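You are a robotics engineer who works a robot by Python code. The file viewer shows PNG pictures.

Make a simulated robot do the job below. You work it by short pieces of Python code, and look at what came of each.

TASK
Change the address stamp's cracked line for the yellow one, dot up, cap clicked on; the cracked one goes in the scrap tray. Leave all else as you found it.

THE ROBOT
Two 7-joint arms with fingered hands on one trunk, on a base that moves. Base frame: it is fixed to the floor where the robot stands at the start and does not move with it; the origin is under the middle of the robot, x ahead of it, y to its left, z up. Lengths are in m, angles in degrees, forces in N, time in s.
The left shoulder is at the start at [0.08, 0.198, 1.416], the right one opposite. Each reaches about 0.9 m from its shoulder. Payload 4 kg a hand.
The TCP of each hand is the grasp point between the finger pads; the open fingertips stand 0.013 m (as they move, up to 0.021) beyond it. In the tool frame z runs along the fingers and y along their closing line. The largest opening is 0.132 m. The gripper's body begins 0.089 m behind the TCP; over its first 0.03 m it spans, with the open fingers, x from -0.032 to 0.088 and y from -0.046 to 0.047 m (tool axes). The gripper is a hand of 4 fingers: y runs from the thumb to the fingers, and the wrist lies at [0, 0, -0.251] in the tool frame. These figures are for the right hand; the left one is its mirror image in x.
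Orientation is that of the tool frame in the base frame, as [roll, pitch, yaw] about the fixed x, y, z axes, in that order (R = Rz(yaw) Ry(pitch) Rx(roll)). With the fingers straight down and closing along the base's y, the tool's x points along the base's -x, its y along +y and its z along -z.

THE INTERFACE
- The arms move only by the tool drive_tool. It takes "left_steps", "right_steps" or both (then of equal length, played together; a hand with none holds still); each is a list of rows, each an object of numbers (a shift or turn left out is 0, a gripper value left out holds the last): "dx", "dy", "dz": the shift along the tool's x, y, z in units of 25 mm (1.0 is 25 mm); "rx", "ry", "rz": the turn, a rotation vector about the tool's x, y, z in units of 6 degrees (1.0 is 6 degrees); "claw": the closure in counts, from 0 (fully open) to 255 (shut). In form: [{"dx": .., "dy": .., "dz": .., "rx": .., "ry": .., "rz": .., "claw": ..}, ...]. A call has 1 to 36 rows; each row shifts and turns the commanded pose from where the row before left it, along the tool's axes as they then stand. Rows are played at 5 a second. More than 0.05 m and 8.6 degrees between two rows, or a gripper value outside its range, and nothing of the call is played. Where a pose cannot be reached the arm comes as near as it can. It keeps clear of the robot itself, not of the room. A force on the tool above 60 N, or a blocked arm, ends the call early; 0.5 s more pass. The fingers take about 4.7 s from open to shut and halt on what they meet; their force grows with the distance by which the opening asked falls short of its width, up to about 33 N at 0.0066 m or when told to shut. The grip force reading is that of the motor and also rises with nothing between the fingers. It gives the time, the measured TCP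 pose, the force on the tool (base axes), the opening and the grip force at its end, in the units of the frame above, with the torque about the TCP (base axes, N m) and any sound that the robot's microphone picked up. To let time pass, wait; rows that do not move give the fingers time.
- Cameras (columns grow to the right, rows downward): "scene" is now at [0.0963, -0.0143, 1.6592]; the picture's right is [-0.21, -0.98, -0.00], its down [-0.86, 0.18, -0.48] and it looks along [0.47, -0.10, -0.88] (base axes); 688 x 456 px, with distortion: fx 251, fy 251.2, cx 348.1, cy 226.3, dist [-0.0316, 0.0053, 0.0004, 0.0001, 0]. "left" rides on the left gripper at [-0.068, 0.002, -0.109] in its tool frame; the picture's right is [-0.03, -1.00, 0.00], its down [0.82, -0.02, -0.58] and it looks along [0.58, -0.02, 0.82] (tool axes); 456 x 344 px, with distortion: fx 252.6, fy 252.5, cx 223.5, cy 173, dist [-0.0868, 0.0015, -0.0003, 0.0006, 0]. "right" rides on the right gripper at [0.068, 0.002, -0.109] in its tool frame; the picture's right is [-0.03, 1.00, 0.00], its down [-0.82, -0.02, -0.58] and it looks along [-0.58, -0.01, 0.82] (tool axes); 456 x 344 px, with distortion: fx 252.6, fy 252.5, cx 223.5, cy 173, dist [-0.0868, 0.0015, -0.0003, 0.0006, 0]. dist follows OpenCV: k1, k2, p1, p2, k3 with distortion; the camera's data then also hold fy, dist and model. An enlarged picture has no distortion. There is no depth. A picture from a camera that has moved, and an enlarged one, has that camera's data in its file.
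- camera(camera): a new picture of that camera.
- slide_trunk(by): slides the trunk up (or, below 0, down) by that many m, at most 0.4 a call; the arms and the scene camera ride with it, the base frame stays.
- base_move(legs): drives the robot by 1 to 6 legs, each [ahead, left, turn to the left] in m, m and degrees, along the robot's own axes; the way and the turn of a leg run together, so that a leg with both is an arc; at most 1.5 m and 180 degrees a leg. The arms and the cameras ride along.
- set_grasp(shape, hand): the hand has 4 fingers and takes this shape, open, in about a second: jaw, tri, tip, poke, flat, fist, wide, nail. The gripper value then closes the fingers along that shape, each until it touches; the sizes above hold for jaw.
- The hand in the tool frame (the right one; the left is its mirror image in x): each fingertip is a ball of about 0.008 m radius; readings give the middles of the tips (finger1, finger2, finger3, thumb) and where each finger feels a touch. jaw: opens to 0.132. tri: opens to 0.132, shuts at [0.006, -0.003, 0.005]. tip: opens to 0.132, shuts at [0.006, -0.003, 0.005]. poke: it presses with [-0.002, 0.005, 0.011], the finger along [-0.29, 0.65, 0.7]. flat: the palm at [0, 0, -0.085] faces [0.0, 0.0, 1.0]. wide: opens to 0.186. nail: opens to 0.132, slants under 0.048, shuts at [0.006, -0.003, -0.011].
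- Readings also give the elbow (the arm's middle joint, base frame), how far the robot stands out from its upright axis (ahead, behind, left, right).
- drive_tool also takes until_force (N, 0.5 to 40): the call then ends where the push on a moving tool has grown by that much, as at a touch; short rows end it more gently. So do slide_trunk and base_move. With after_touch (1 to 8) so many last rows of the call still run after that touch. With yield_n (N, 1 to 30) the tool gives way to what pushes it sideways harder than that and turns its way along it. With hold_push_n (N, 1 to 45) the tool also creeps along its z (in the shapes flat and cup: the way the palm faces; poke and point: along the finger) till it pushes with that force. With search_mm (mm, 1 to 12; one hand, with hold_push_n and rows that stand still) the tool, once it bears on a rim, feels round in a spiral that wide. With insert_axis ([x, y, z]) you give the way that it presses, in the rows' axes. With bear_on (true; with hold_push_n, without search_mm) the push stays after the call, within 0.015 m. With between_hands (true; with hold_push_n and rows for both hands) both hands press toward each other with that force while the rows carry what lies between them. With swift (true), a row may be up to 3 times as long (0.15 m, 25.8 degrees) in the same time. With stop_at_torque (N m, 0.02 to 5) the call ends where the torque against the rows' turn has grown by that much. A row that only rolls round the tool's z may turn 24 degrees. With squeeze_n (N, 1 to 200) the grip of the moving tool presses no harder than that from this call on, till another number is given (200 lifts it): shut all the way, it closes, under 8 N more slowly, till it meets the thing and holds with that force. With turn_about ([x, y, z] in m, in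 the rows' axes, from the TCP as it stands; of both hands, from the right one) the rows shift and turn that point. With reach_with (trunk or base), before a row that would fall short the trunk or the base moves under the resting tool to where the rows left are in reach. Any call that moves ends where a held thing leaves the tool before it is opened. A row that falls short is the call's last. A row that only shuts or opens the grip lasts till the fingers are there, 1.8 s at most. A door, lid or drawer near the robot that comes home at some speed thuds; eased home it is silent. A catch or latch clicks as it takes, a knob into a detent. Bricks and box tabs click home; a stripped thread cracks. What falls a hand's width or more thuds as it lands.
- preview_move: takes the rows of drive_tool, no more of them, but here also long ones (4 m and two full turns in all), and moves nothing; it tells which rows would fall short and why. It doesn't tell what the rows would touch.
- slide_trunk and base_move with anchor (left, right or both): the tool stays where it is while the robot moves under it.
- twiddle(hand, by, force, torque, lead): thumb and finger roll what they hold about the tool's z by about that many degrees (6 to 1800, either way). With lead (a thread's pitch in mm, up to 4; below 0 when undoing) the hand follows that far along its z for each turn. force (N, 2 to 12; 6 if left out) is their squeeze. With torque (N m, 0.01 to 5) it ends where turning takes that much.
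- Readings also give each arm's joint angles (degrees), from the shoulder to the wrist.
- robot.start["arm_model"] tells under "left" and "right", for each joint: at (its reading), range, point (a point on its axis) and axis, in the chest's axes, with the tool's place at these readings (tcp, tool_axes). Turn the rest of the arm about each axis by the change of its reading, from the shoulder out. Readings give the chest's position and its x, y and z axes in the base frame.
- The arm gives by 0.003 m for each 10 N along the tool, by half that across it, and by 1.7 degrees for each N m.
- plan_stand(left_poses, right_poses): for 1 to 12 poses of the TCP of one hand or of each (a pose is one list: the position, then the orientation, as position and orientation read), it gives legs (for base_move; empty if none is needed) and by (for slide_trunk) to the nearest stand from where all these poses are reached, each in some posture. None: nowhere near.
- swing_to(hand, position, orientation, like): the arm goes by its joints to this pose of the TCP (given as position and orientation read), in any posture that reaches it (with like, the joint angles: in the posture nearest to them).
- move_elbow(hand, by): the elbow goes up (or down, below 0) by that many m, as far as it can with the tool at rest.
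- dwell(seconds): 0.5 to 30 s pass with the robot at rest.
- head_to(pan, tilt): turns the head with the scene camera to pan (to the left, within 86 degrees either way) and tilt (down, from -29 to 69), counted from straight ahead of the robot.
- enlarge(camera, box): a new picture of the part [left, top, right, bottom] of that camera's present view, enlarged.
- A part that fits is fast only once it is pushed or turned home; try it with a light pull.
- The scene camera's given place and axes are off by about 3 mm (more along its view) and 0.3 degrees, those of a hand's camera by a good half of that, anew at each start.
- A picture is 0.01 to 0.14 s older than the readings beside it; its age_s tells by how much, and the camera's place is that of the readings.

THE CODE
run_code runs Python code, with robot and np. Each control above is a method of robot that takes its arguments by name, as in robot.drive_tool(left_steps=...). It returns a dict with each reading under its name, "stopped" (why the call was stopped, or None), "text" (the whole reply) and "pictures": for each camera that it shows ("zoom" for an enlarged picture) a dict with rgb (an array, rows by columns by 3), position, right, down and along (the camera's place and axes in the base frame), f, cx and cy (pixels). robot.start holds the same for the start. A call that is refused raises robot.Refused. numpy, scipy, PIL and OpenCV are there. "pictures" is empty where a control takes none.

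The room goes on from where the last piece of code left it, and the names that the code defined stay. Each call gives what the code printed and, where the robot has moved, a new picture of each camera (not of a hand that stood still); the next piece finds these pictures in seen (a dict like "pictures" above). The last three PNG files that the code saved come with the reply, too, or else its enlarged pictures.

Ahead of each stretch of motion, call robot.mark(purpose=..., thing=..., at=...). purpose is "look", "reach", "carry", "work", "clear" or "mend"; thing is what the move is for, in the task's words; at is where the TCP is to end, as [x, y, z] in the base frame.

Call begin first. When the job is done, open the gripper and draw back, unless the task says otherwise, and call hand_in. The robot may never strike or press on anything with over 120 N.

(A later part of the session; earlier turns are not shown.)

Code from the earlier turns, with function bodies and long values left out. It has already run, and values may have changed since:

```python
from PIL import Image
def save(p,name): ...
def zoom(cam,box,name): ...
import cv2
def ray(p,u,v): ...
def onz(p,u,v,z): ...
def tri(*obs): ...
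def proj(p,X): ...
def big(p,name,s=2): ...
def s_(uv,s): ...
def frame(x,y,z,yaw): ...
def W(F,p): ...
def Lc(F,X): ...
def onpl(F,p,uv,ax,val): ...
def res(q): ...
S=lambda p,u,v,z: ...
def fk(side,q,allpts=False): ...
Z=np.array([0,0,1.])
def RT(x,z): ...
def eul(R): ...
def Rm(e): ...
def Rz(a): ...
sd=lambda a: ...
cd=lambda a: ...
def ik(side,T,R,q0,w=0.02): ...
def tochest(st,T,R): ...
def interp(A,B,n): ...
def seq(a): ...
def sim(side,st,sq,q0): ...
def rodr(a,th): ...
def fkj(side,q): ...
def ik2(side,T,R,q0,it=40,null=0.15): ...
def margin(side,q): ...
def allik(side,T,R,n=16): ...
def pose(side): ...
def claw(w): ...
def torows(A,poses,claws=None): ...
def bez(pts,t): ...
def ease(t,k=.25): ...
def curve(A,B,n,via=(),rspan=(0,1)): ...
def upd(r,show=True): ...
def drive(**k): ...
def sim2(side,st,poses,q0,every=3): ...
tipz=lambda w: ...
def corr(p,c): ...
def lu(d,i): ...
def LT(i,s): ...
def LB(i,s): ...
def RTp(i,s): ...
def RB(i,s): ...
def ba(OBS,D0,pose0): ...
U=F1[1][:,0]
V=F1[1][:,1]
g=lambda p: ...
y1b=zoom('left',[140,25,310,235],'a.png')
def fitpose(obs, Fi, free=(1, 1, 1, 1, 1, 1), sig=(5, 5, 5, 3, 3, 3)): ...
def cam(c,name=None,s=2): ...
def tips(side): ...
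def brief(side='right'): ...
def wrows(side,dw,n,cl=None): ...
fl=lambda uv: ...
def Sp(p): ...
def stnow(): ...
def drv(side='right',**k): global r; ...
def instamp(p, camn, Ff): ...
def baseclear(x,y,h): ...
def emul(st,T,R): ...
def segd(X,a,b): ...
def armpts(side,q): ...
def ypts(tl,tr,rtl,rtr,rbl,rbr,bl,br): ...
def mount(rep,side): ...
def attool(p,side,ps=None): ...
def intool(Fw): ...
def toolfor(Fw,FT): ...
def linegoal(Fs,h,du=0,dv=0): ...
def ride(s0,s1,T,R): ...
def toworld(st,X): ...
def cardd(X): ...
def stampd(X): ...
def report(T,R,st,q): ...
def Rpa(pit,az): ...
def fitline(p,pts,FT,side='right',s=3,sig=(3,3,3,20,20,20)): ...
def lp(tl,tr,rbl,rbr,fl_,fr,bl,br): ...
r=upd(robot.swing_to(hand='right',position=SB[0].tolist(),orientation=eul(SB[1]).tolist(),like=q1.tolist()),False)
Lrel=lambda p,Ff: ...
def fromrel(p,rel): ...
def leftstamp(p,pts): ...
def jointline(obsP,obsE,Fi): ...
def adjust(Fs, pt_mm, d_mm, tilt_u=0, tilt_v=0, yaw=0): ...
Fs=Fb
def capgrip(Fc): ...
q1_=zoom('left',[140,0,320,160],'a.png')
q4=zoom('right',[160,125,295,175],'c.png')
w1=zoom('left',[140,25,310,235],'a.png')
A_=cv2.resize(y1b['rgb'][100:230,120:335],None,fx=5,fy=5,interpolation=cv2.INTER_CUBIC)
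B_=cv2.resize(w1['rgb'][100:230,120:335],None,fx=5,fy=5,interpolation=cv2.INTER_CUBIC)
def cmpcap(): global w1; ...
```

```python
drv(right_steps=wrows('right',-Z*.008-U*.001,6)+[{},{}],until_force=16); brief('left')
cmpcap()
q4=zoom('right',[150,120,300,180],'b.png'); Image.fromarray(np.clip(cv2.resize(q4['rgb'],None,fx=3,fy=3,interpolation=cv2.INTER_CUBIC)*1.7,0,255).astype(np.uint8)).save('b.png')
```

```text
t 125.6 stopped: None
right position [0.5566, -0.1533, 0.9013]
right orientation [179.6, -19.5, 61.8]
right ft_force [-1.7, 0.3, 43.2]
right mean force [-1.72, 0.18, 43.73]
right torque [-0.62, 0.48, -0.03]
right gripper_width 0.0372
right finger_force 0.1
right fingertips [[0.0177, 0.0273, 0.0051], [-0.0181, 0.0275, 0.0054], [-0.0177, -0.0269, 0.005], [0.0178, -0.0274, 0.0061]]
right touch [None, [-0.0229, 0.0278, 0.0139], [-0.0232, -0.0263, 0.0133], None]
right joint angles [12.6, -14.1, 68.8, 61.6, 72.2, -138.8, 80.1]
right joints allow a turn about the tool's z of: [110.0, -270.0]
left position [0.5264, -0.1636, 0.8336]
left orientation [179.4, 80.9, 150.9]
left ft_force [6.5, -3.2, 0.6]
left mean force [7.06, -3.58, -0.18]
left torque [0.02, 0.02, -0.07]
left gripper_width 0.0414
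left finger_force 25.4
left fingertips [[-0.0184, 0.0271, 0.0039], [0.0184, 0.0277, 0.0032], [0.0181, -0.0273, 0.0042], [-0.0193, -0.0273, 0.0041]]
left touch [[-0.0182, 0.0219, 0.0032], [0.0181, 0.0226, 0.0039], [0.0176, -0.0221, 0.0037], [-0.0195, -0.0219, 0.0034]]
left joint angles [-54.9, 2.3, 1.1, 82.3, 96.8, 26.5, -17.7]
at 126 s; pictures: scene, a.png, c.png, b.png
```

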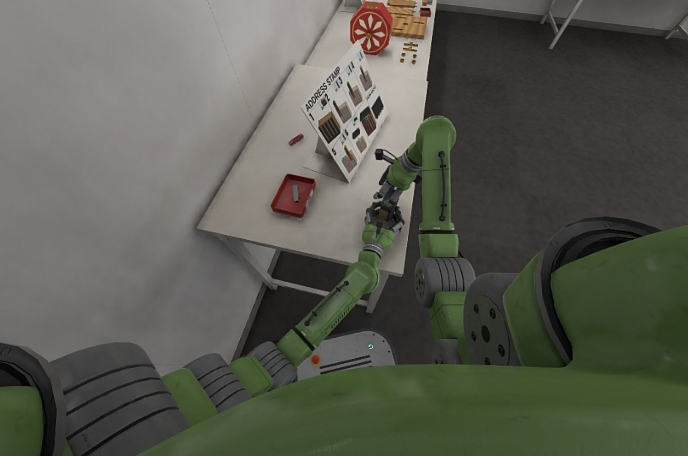

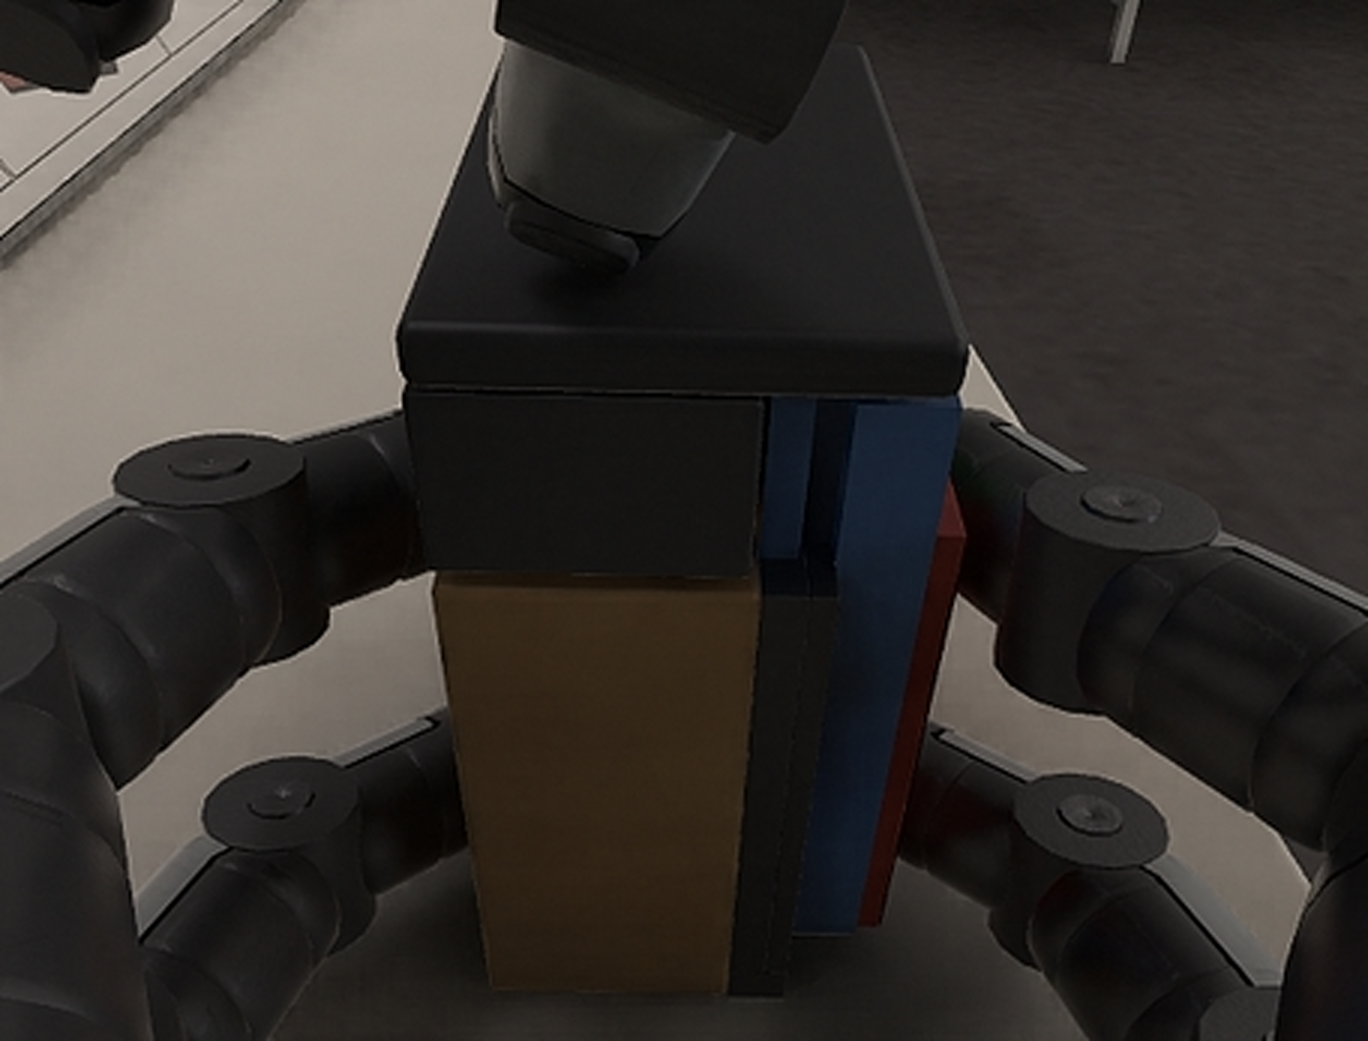

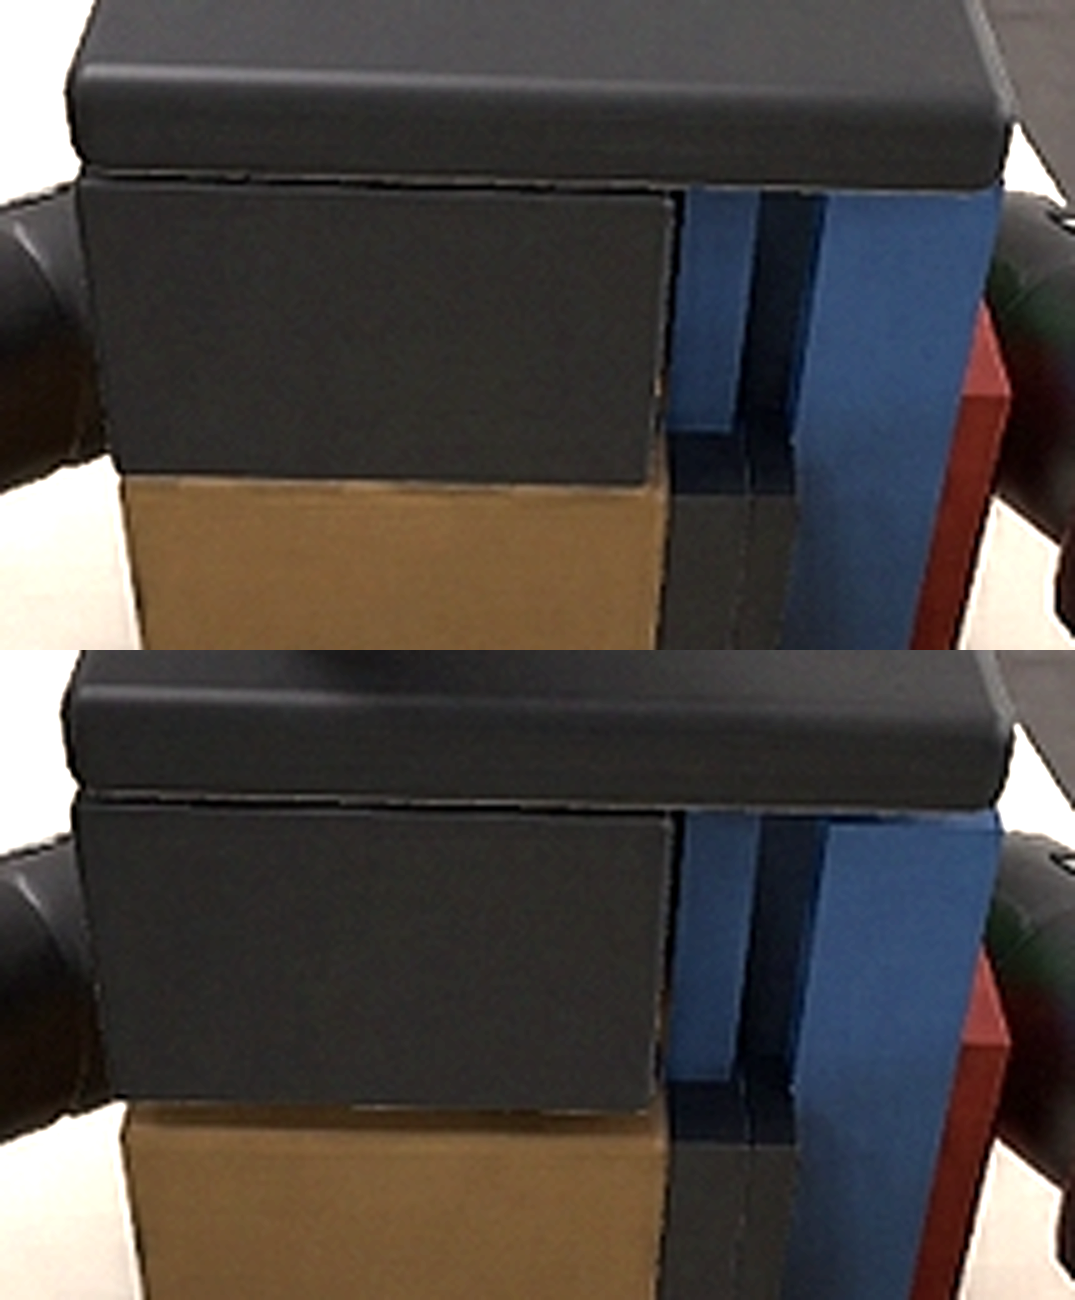

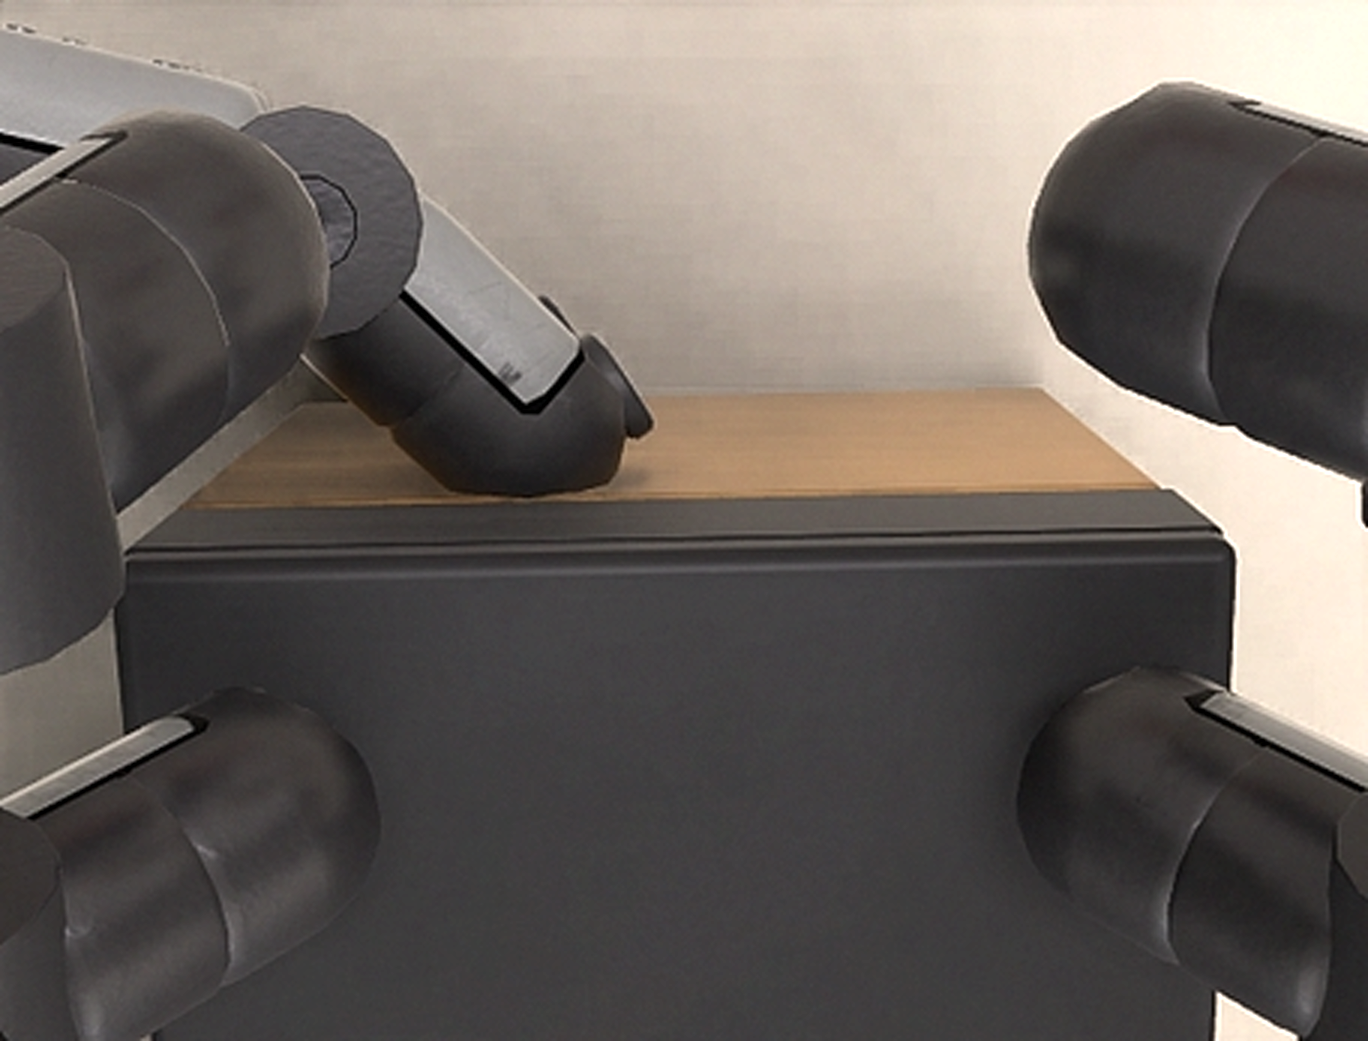

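```python
robot.mark(purpose='reach',thing='cap',at=(pose('right')[0]-Z*.019).tolist())
drv(right_steps=wrows('right',Z*.028+U*.001,4)+wrows('right',Z*.003-V*.001,1,claw(.085))+[dict(claw=claw(.085))])
tp=1000*Lc(Fs,tips('right')); print(tp)
assert r['right_gripper_width']>.08 and not any(r.get('right_touch') or [])
c=tp[1:3].mean(0); dlt=Fs[1]@(np.array([36.6,11.5,69.5])-c)/1000; print(dlt)
A=pose('right'); drv(right_steps=torows(A,curve(A,(A[0]+dlt,A[1]),5)),until_force=3)
assert r['stopped'] is None
drv(right_steps=[dict(claw=255)]*2,squeeze_n=200); brief('left')
print(1000*Lc(Fs,tips('right')))
cmpcap()
```

```text
t 127.3 stopped: None
right position [0.5556, -0.1517, 0.9091]
right orientation [-179.1, -20.0, 61.4]
right ft_force [0.3, 0.1, 0.2]
right torque [-0.02, -0.02, -0.01]
right gripper_width 0.0819
right finger_force 0.0
right fingertips [[0.0184, 0.0488, 0.0054], [-0.0183, 0.0499, 0.0059], [-0.0186, -0.0489, 0.0058], [0.0174, -0.0499, 0.0043]]
right joint angles [13.0, -14.9, 72.1, 59.4, 74.9, -140.9, 82.0]
right joints allow a turn about the tool's z of: [100.0, -270.0]
[[ 85.2809 -22.2631 107.8799]
 [ 86.0939  12.0957  94.9507]
 [-12.7049  11.7663  95.4207]
 [-13.4211 -21.594  109.0525]]
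[-0.0001  0.0006 -0.0257]
t 129.0 stopped: None
right position [0.5554, -0.1517, 0.8818]
right orientation [-179.1, -20.0, 61.4]
right ft_force [0.9, 0.6, -0.6]
right torque [0.01, -0.01, 0.02]
right gripper_width 0.0842
right finger_force 0.1
right fingertips [[0.0172, 0.0502, 0.006], [-0.0183, 0.0499, 0.0059], [-0.0186, -0.0489, 0.0058], [0.0174, -0.0499, 0.0043]]
right joint angles [12.9, -14.6, 67.2, 61.4, 71.0, -135.9, 77.5]
right joints allow a turn about the tool's z of: [110.0, -270.0]
t 134.4 stopped: None
right position [0.5553, -0.1517, 0.8819]
right orientation [-179.1, -20.0, 61.4]
right ft_force [-0.8, 0.1, -0.4]
right mean force [0.06, 0.02, -0.07]
right torque [0.03, -0.03, -0.03]
right gripper_width 0.0223
right finger_force 2.9
right fingertips [[0.0174, 0.005, 0.006], [-0.0179, 0.0428, 0.0053], [-0.018, -0.0426, 0.0046], [0.0178, -0.0076, 0.0059]]
right touch [None, [-0.0182, 0.0373, 0.0058], [-0.0183, -0.0368, 0.005], None]
right joint angles [12.9, -14.6, 67.2, 61.4, 71.0, -135.9, 77.5]
right joints allow a turn about the tool's z of: [110.0, -270.0]
left position [0.5266, -0.1638, 0.8336]
left orientation [179.6, 80.9, 151.1]
left ft_force [0.8, -0.7, 2.1]
left mean force [0.08, -0.12, 2.14]
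left torque [-0.06, -0.03, 0.0]
left gripper_width 0.0414
left finger_force 26.2
left fingertips [[-0.0184, 0.0271, 0.0039], [0.0184, 0.0277, 0.0032], [0.0181, -0.0273, 0.0042], [-0.018, -0.0272, 0.0033]]
left touch [[-0.0173, 0.0222, 0.0039], [0.0176, 0.0218, 0.0041], [0.0175, -0.0218, 0.0048], [-0.0182, -0.022, 0.004]]
left joint angles [-55.1, 1.8, 1.4, 82.9, 97.1, 26.8, -18.1]
[[ 41.4775 -21.5913  79.9872]
 [ 79.003   12.0976  68.4844]
 [ -6.3933  11.8713  69.5219]
 [ 28.8813 -22.0159  80.2779]]
at 135 s; pictures: scene, right, a.png, c.png
```

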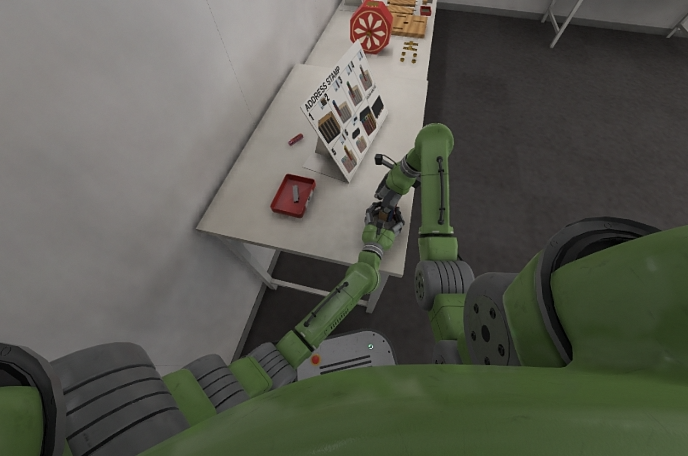

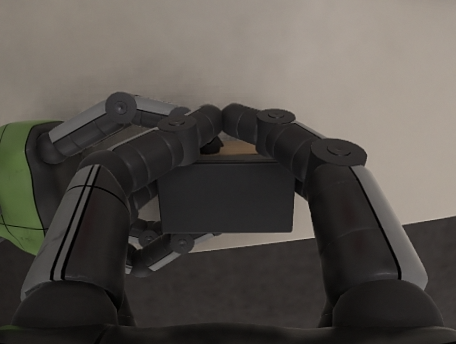

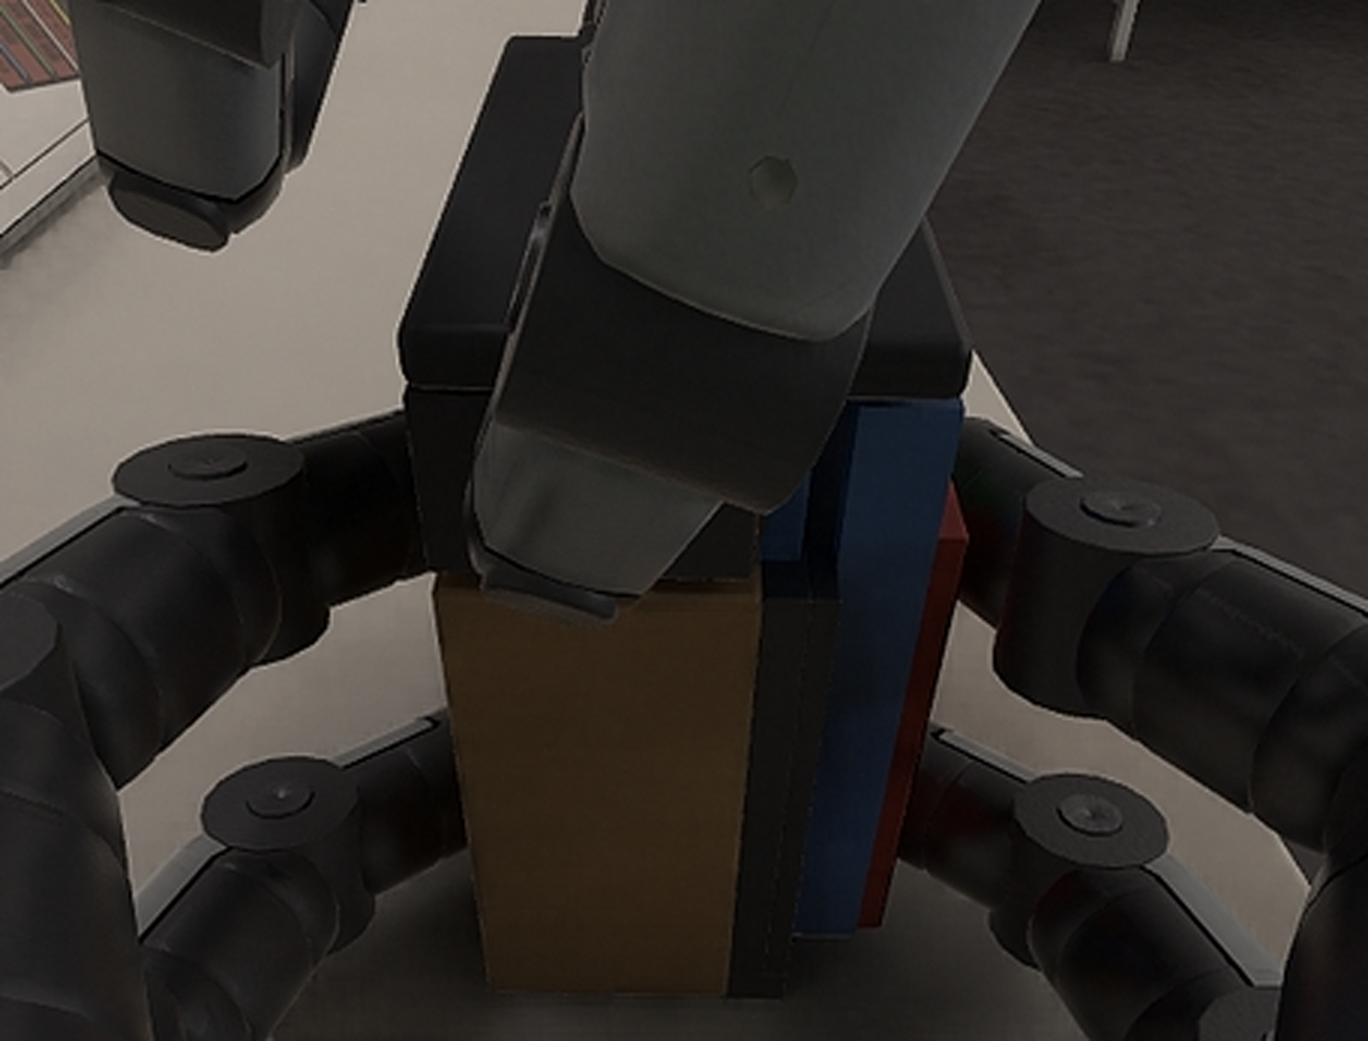

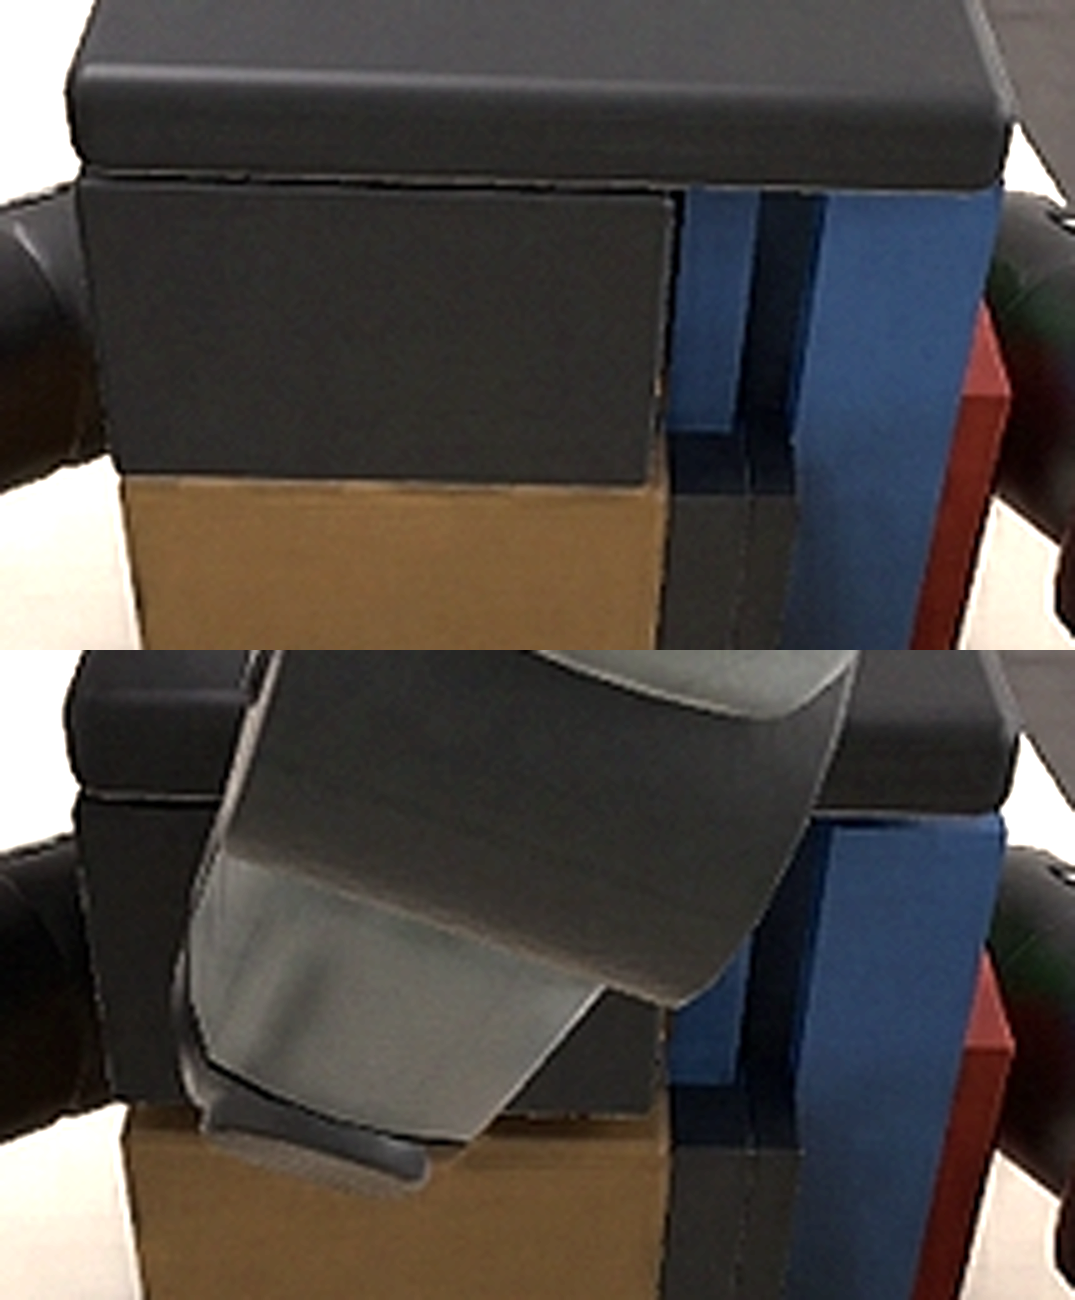

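```python
robot.mark(purpose='work',thing='cap',at=(pose('right')[0]+Z*.004).tolist())
drv(right_steps=wrows('right',Z*.0045,4)+[{},{},{}]); brief('left')
cmpcap()
```

```text
t 136.5 stopped: None
right position [0.5557, -0.1512, 0.8855]
right orientation [-179.2, -20.1, 61.4]
right ft_force [-0.3, -0.2, -3.5]
right mean force [0.01, -0.43, -3.06]
right torque [0.02, -0.02, -0.03]
right gripper_width 0.0257
right finger_force 3.0
right fingertips [[0.0187, 0.0053, 0.0054], [-0.0183, 0.0434, 0.0059], [-0.0182, -0.0428, 0.0063], [0.0176, -0.0079, 0.0048]]
right touch [None, [-0.0171, 0.0368, 0.0061], [-0.018, -0.0363, 0.0053], None]
right joint angles [12.8, -14.8, 68.0, 61.1, 71.5, -136.5, 78.1]
right joints allow a turn about the tool's z of: [110.0, -270.0]
left position [0.5267, -0.1637, 0.8336]
left orientation [179.4, 80.9, 150.9]
left ft_force [0.6, 0.6, 2.8]
left mean force [0.03, 0.37, 2.55]
left torque [-0.03, -0.01, 0.02]
left gripper_width 0.0414
left finger_force 25.9
left fingertips [[-0.0184, 0.0271, 0.0039], [0.0184, 0.0277, 0.0032], [0.0181, -0.0273, 0.0042], [-0.018, -0.0272, 0.0033]]
left touch [[-0.0177, 0.0224, 0.0039], [0.0184, 0.0218, 0.0035], [0.0182, -0.0212, 0.0053], [-0.0183, -0.0224, 0.0044]]
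left joint angles [-55.2, 1.8, 1.4, 83.0, 97.0, 26.9, -18.2]
at 137 s; pictures: scene, right, a.png, c.png
```

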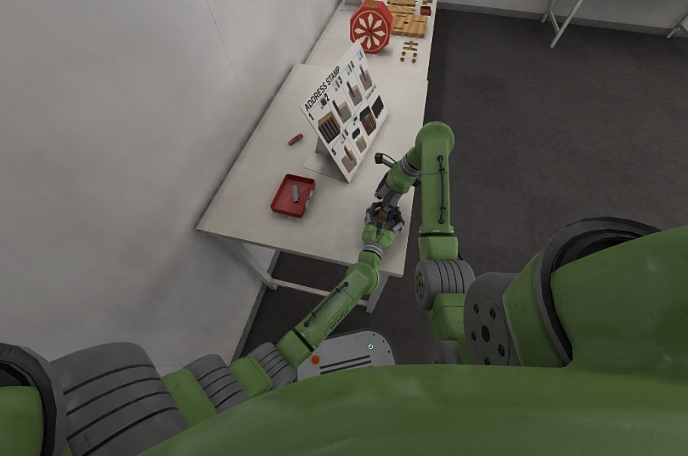

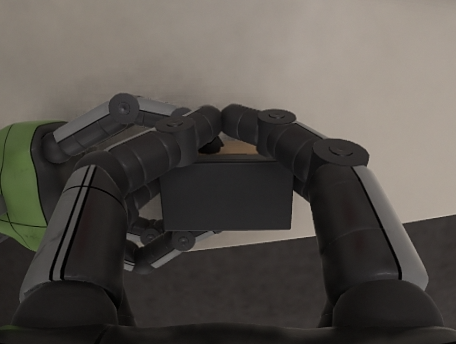

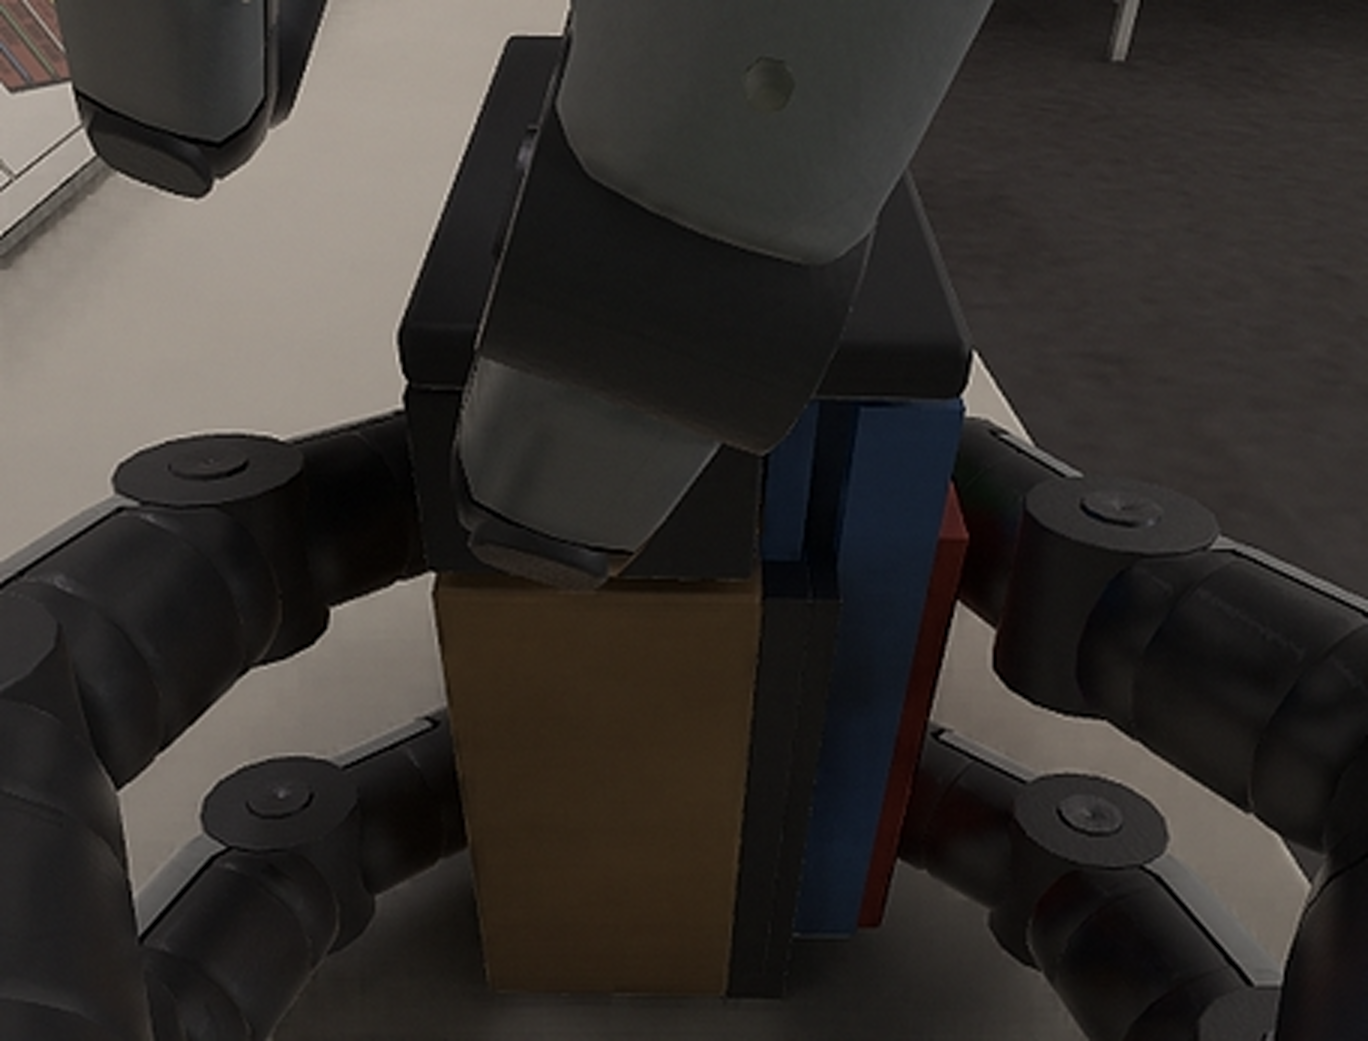

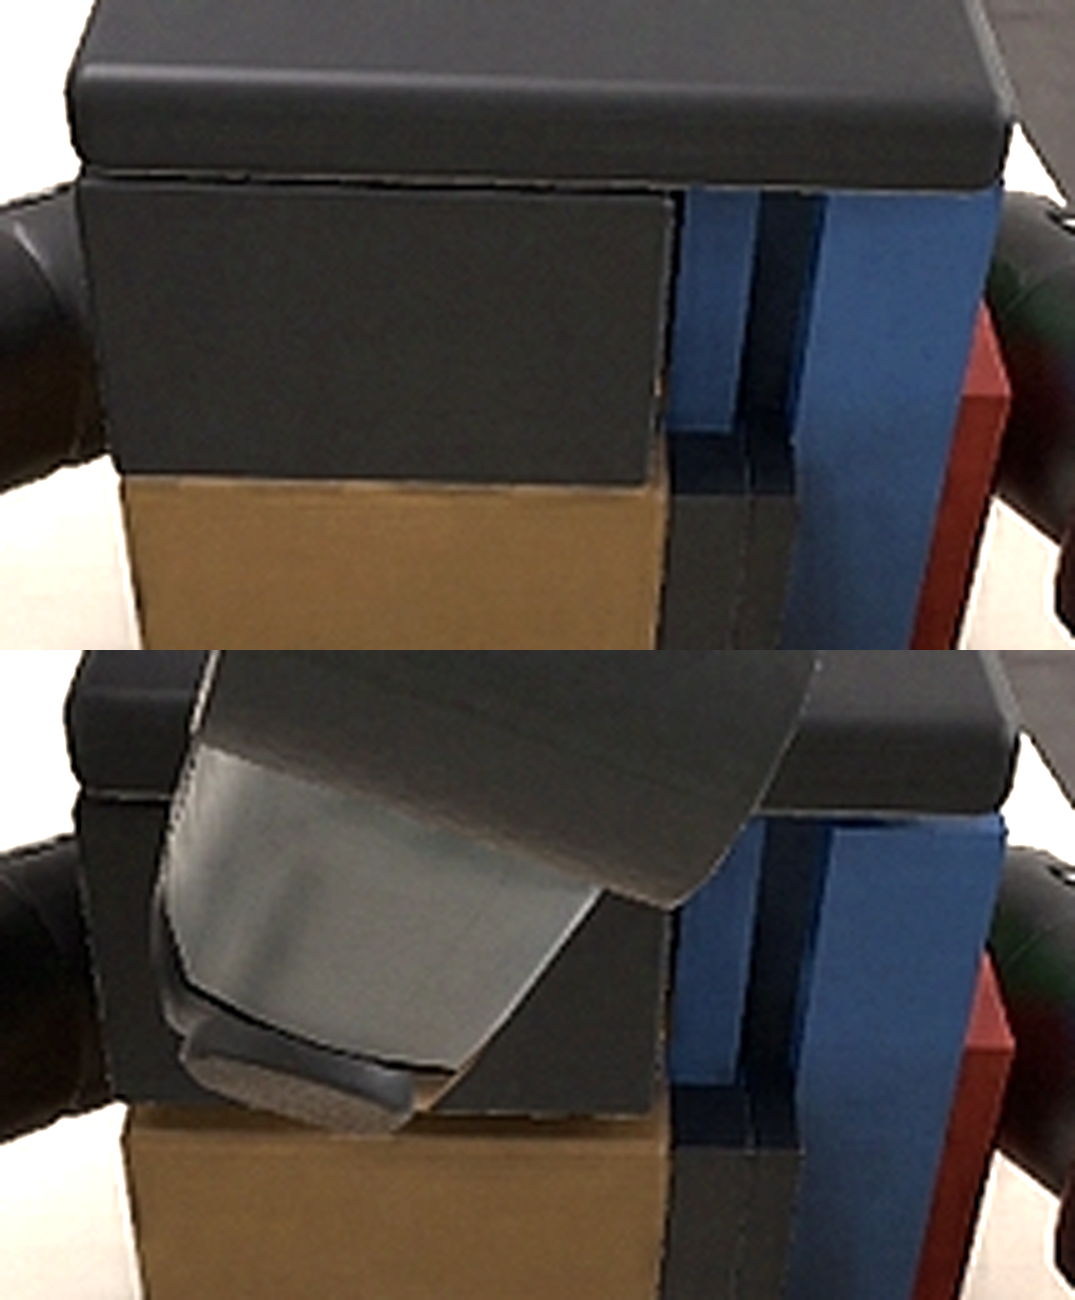

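```python
A=pose('right'); END=(np.array([.48,-.27,.97]),A[1])
robot.mark(purpose='clear',thing='address stamp',at=END[0].tolist())
drv(right_steps=[dict(claw=claw(.088))]*2)
assert r['right_gripper_width']>.08 and not any(r.get('right_touch') or [])
AL=pose('left'); LEND=(AL[0]-AL[1][:,2]*.085+Z*.03,AL[1])
rp=curve(A,END,12,via=[A[0]+Z*.09]); lp_=[AL]*5+curve(AL,LEND,7,via=[AL[0]-AL[1][:,2]*.06])
rr=torows(A,rp); lr=torows(AL,lp_,claw(.08))
pv=robot.preview_move(left_steps=lr,right_steps=rr)['text']; print(pv); assert pv.startswith('every')
drv(left_steps=lr,right_steps=rr); brief('left')
f1=zoom('left',[160,20,300,175],'a.png'); big(f1,'a.png',3)
f2=zoom('scene',[255,115,425,235],'b.png'); big(f2,'b.png',2)
f3=zoom('scene',[372,186,410,222],'c.png'); big(f3,'c.png',2)
```

```text
t 138.2 stopped: None
right position [0.556, -0.1511, 0.887]
right orientation [-179.1, -20.0, 61.4]
right ft_force [0.6, -0.2, 0.9]
right mean force [-0.12, -0.23, -0.98]
right torque [-0.02, 0.01, -0.02]
right gripper_width 0.0899
right finger_force 0.0
right fingertips [[0.0181, 0.0527, 0.0061], [-0.0174, 0.0523, 0.0063], [-0.0173, -0.0526, 0.006], [0.018, -0.054, 0.0056]]
right joint angles [12.8, -14.8, 68.2, 61.0, 71.5, -136.6, 78.2]
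right joints allow a turn about the tool's z of: [110.0, -270.0]
right hand would fall short: row 11 (row 11: joint 3, 6 at its end (1 is at the shoulder); short by 0.008 m and 0.0 degrees; the last pose is in reach with the trunk moved by 0.05 m; with reach_with the robot looks for a place from which the rows are in reach)
left fingertips at the last pose, as now bent (base frame): [[0.473, -0.103, 0.894], [0.468, -0.1, 0.858], [0.442, -0.148, 0.858], [0.447, -0.151, 0.894]]
right fingertips at the last pose, as now bent (base frame): [[0.536, -0.278, 0.972], [0.519, -0.307, 0.96], [0.427, -0.258, 0.961], [0.442, -0.228, 0.974]]
Traceback (most recent call last):
  File "code75", line 9, in <module>
    pv=robot.preview_move(left_steps=lr,right_steps=rr)['text']; print(pv); assert pv.startswith('every')
                                                                                   ~~~~~~~~~~~~~^^^^^^^^^
AssertionError
at 138 s; pictures: scene, right
```

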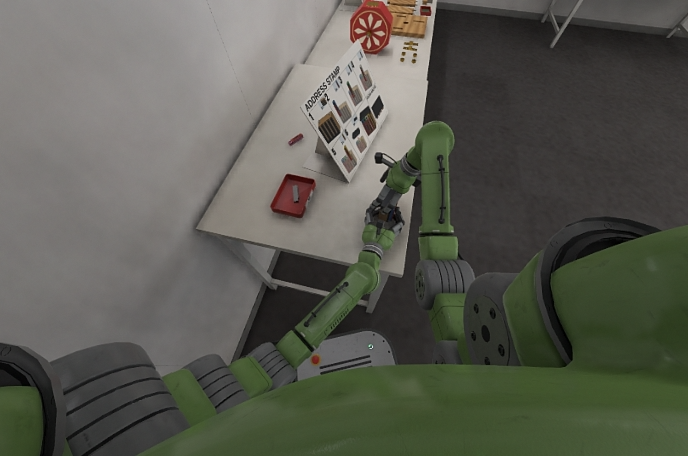

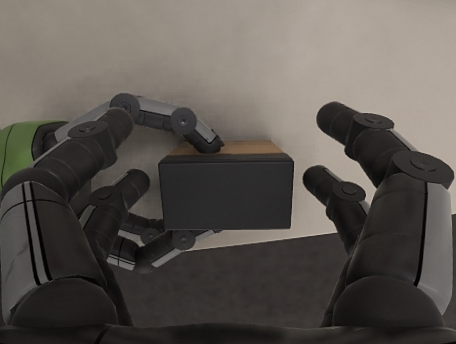

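```python
A=pose('right'); END=(np.array([.50,-.285,.955]),Rpa(52,50))
robot.mark(purpose='clear',thing='address stamp',at=END[0].tolist())
rp=curve(A,END,12,via=[A[0]+Z*.09],rspan=(.15,1)); rr=torows(A,rp)
pv=robot.preview_move(left_steps=lr,right_steps=rr)['text']; print(pv); assert pv.startswith('every')
drv(left_steps=lr,right_steps=rr); brief('left')
f1=zoom('left',[160,20,300,175],'a.png'); big(f1,'a.png',2)
f2=zoom('scene',[255,100,425,235],'b.png'); big(f2,'b.png',2)
pr=cam('right'); c=proj(pr,W(Fs,(.036,.03,.04)))[0]; print(c)
f3=zoom('right',[int(c[0]-60),int(c[1]-50),int(c[0]+60),int(c[1]+50)],'c.png'); big(f3,'c.png',3)
```

```text
every row is in reach
left fingertips at the last pose, as now bent (base frame): [[0.473, -0.103, 0.894], [0.468, -0.1, 0.858], [0.442, -0.148, 0.858], [0.447, -0.151, 0.894]]
right fingertips at the last pose, as now bent (base frame): [[0.55, -0.307, 0.966], [0.535, -0.323, 0.938], [0.456, -0.256, 0.937], [0.468, -0.239, 0.966]]
t 141.1 stopped: None
right position [0.4993, -0.2863, 0.9531]
right orientation [-180.0, -52.3, 49.8]
right ft_force [-0.6, 0.1, 0.1]
right torque [-0.01, 0.01, 0.01]
right gripper_width 0.0896
right finger_force 0.0
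right fingertips [[0.0178, 0.0518, 0.0062], [-0.0174, 0.0523, 0.0063], [-0.0173, -0.0526, 0.006], [0.0183, -0.0513, 0.0054]]
right joint angles [50.7, -25.8, 74.3, 63.3, 108.7, -138.6, 66.7]
left joints allow a turn about the tool's z of: [190.0, -200.0]
right joints allow a turn about the tool's z of: [120.0, -270.0]
left position [0.4553, -0.1246, 0.8753]
left orientation [179.2, 80.8, 150.6]
left ft_force [-0.1, -0.8, 0.3]
left torque [-0.02, 0.03, -0.02]
left gripper_width 0.0793
left finger_force 0.1
left fingertips [[-0.0181, 0.047, 0.0055], [0.0184, 0.0481, 0.0055], [0.0181, -0.048, 0.0049], [-0.0176, -0.0473, 0.0061]]
left joint angles [-61.9, -15.5, 8.5, 101.1, 104.7, 37.4, -32.7]
[188.464  101.8997]
at 141 s; pictures: scene, right, left, a.png, b.png, c.png
```

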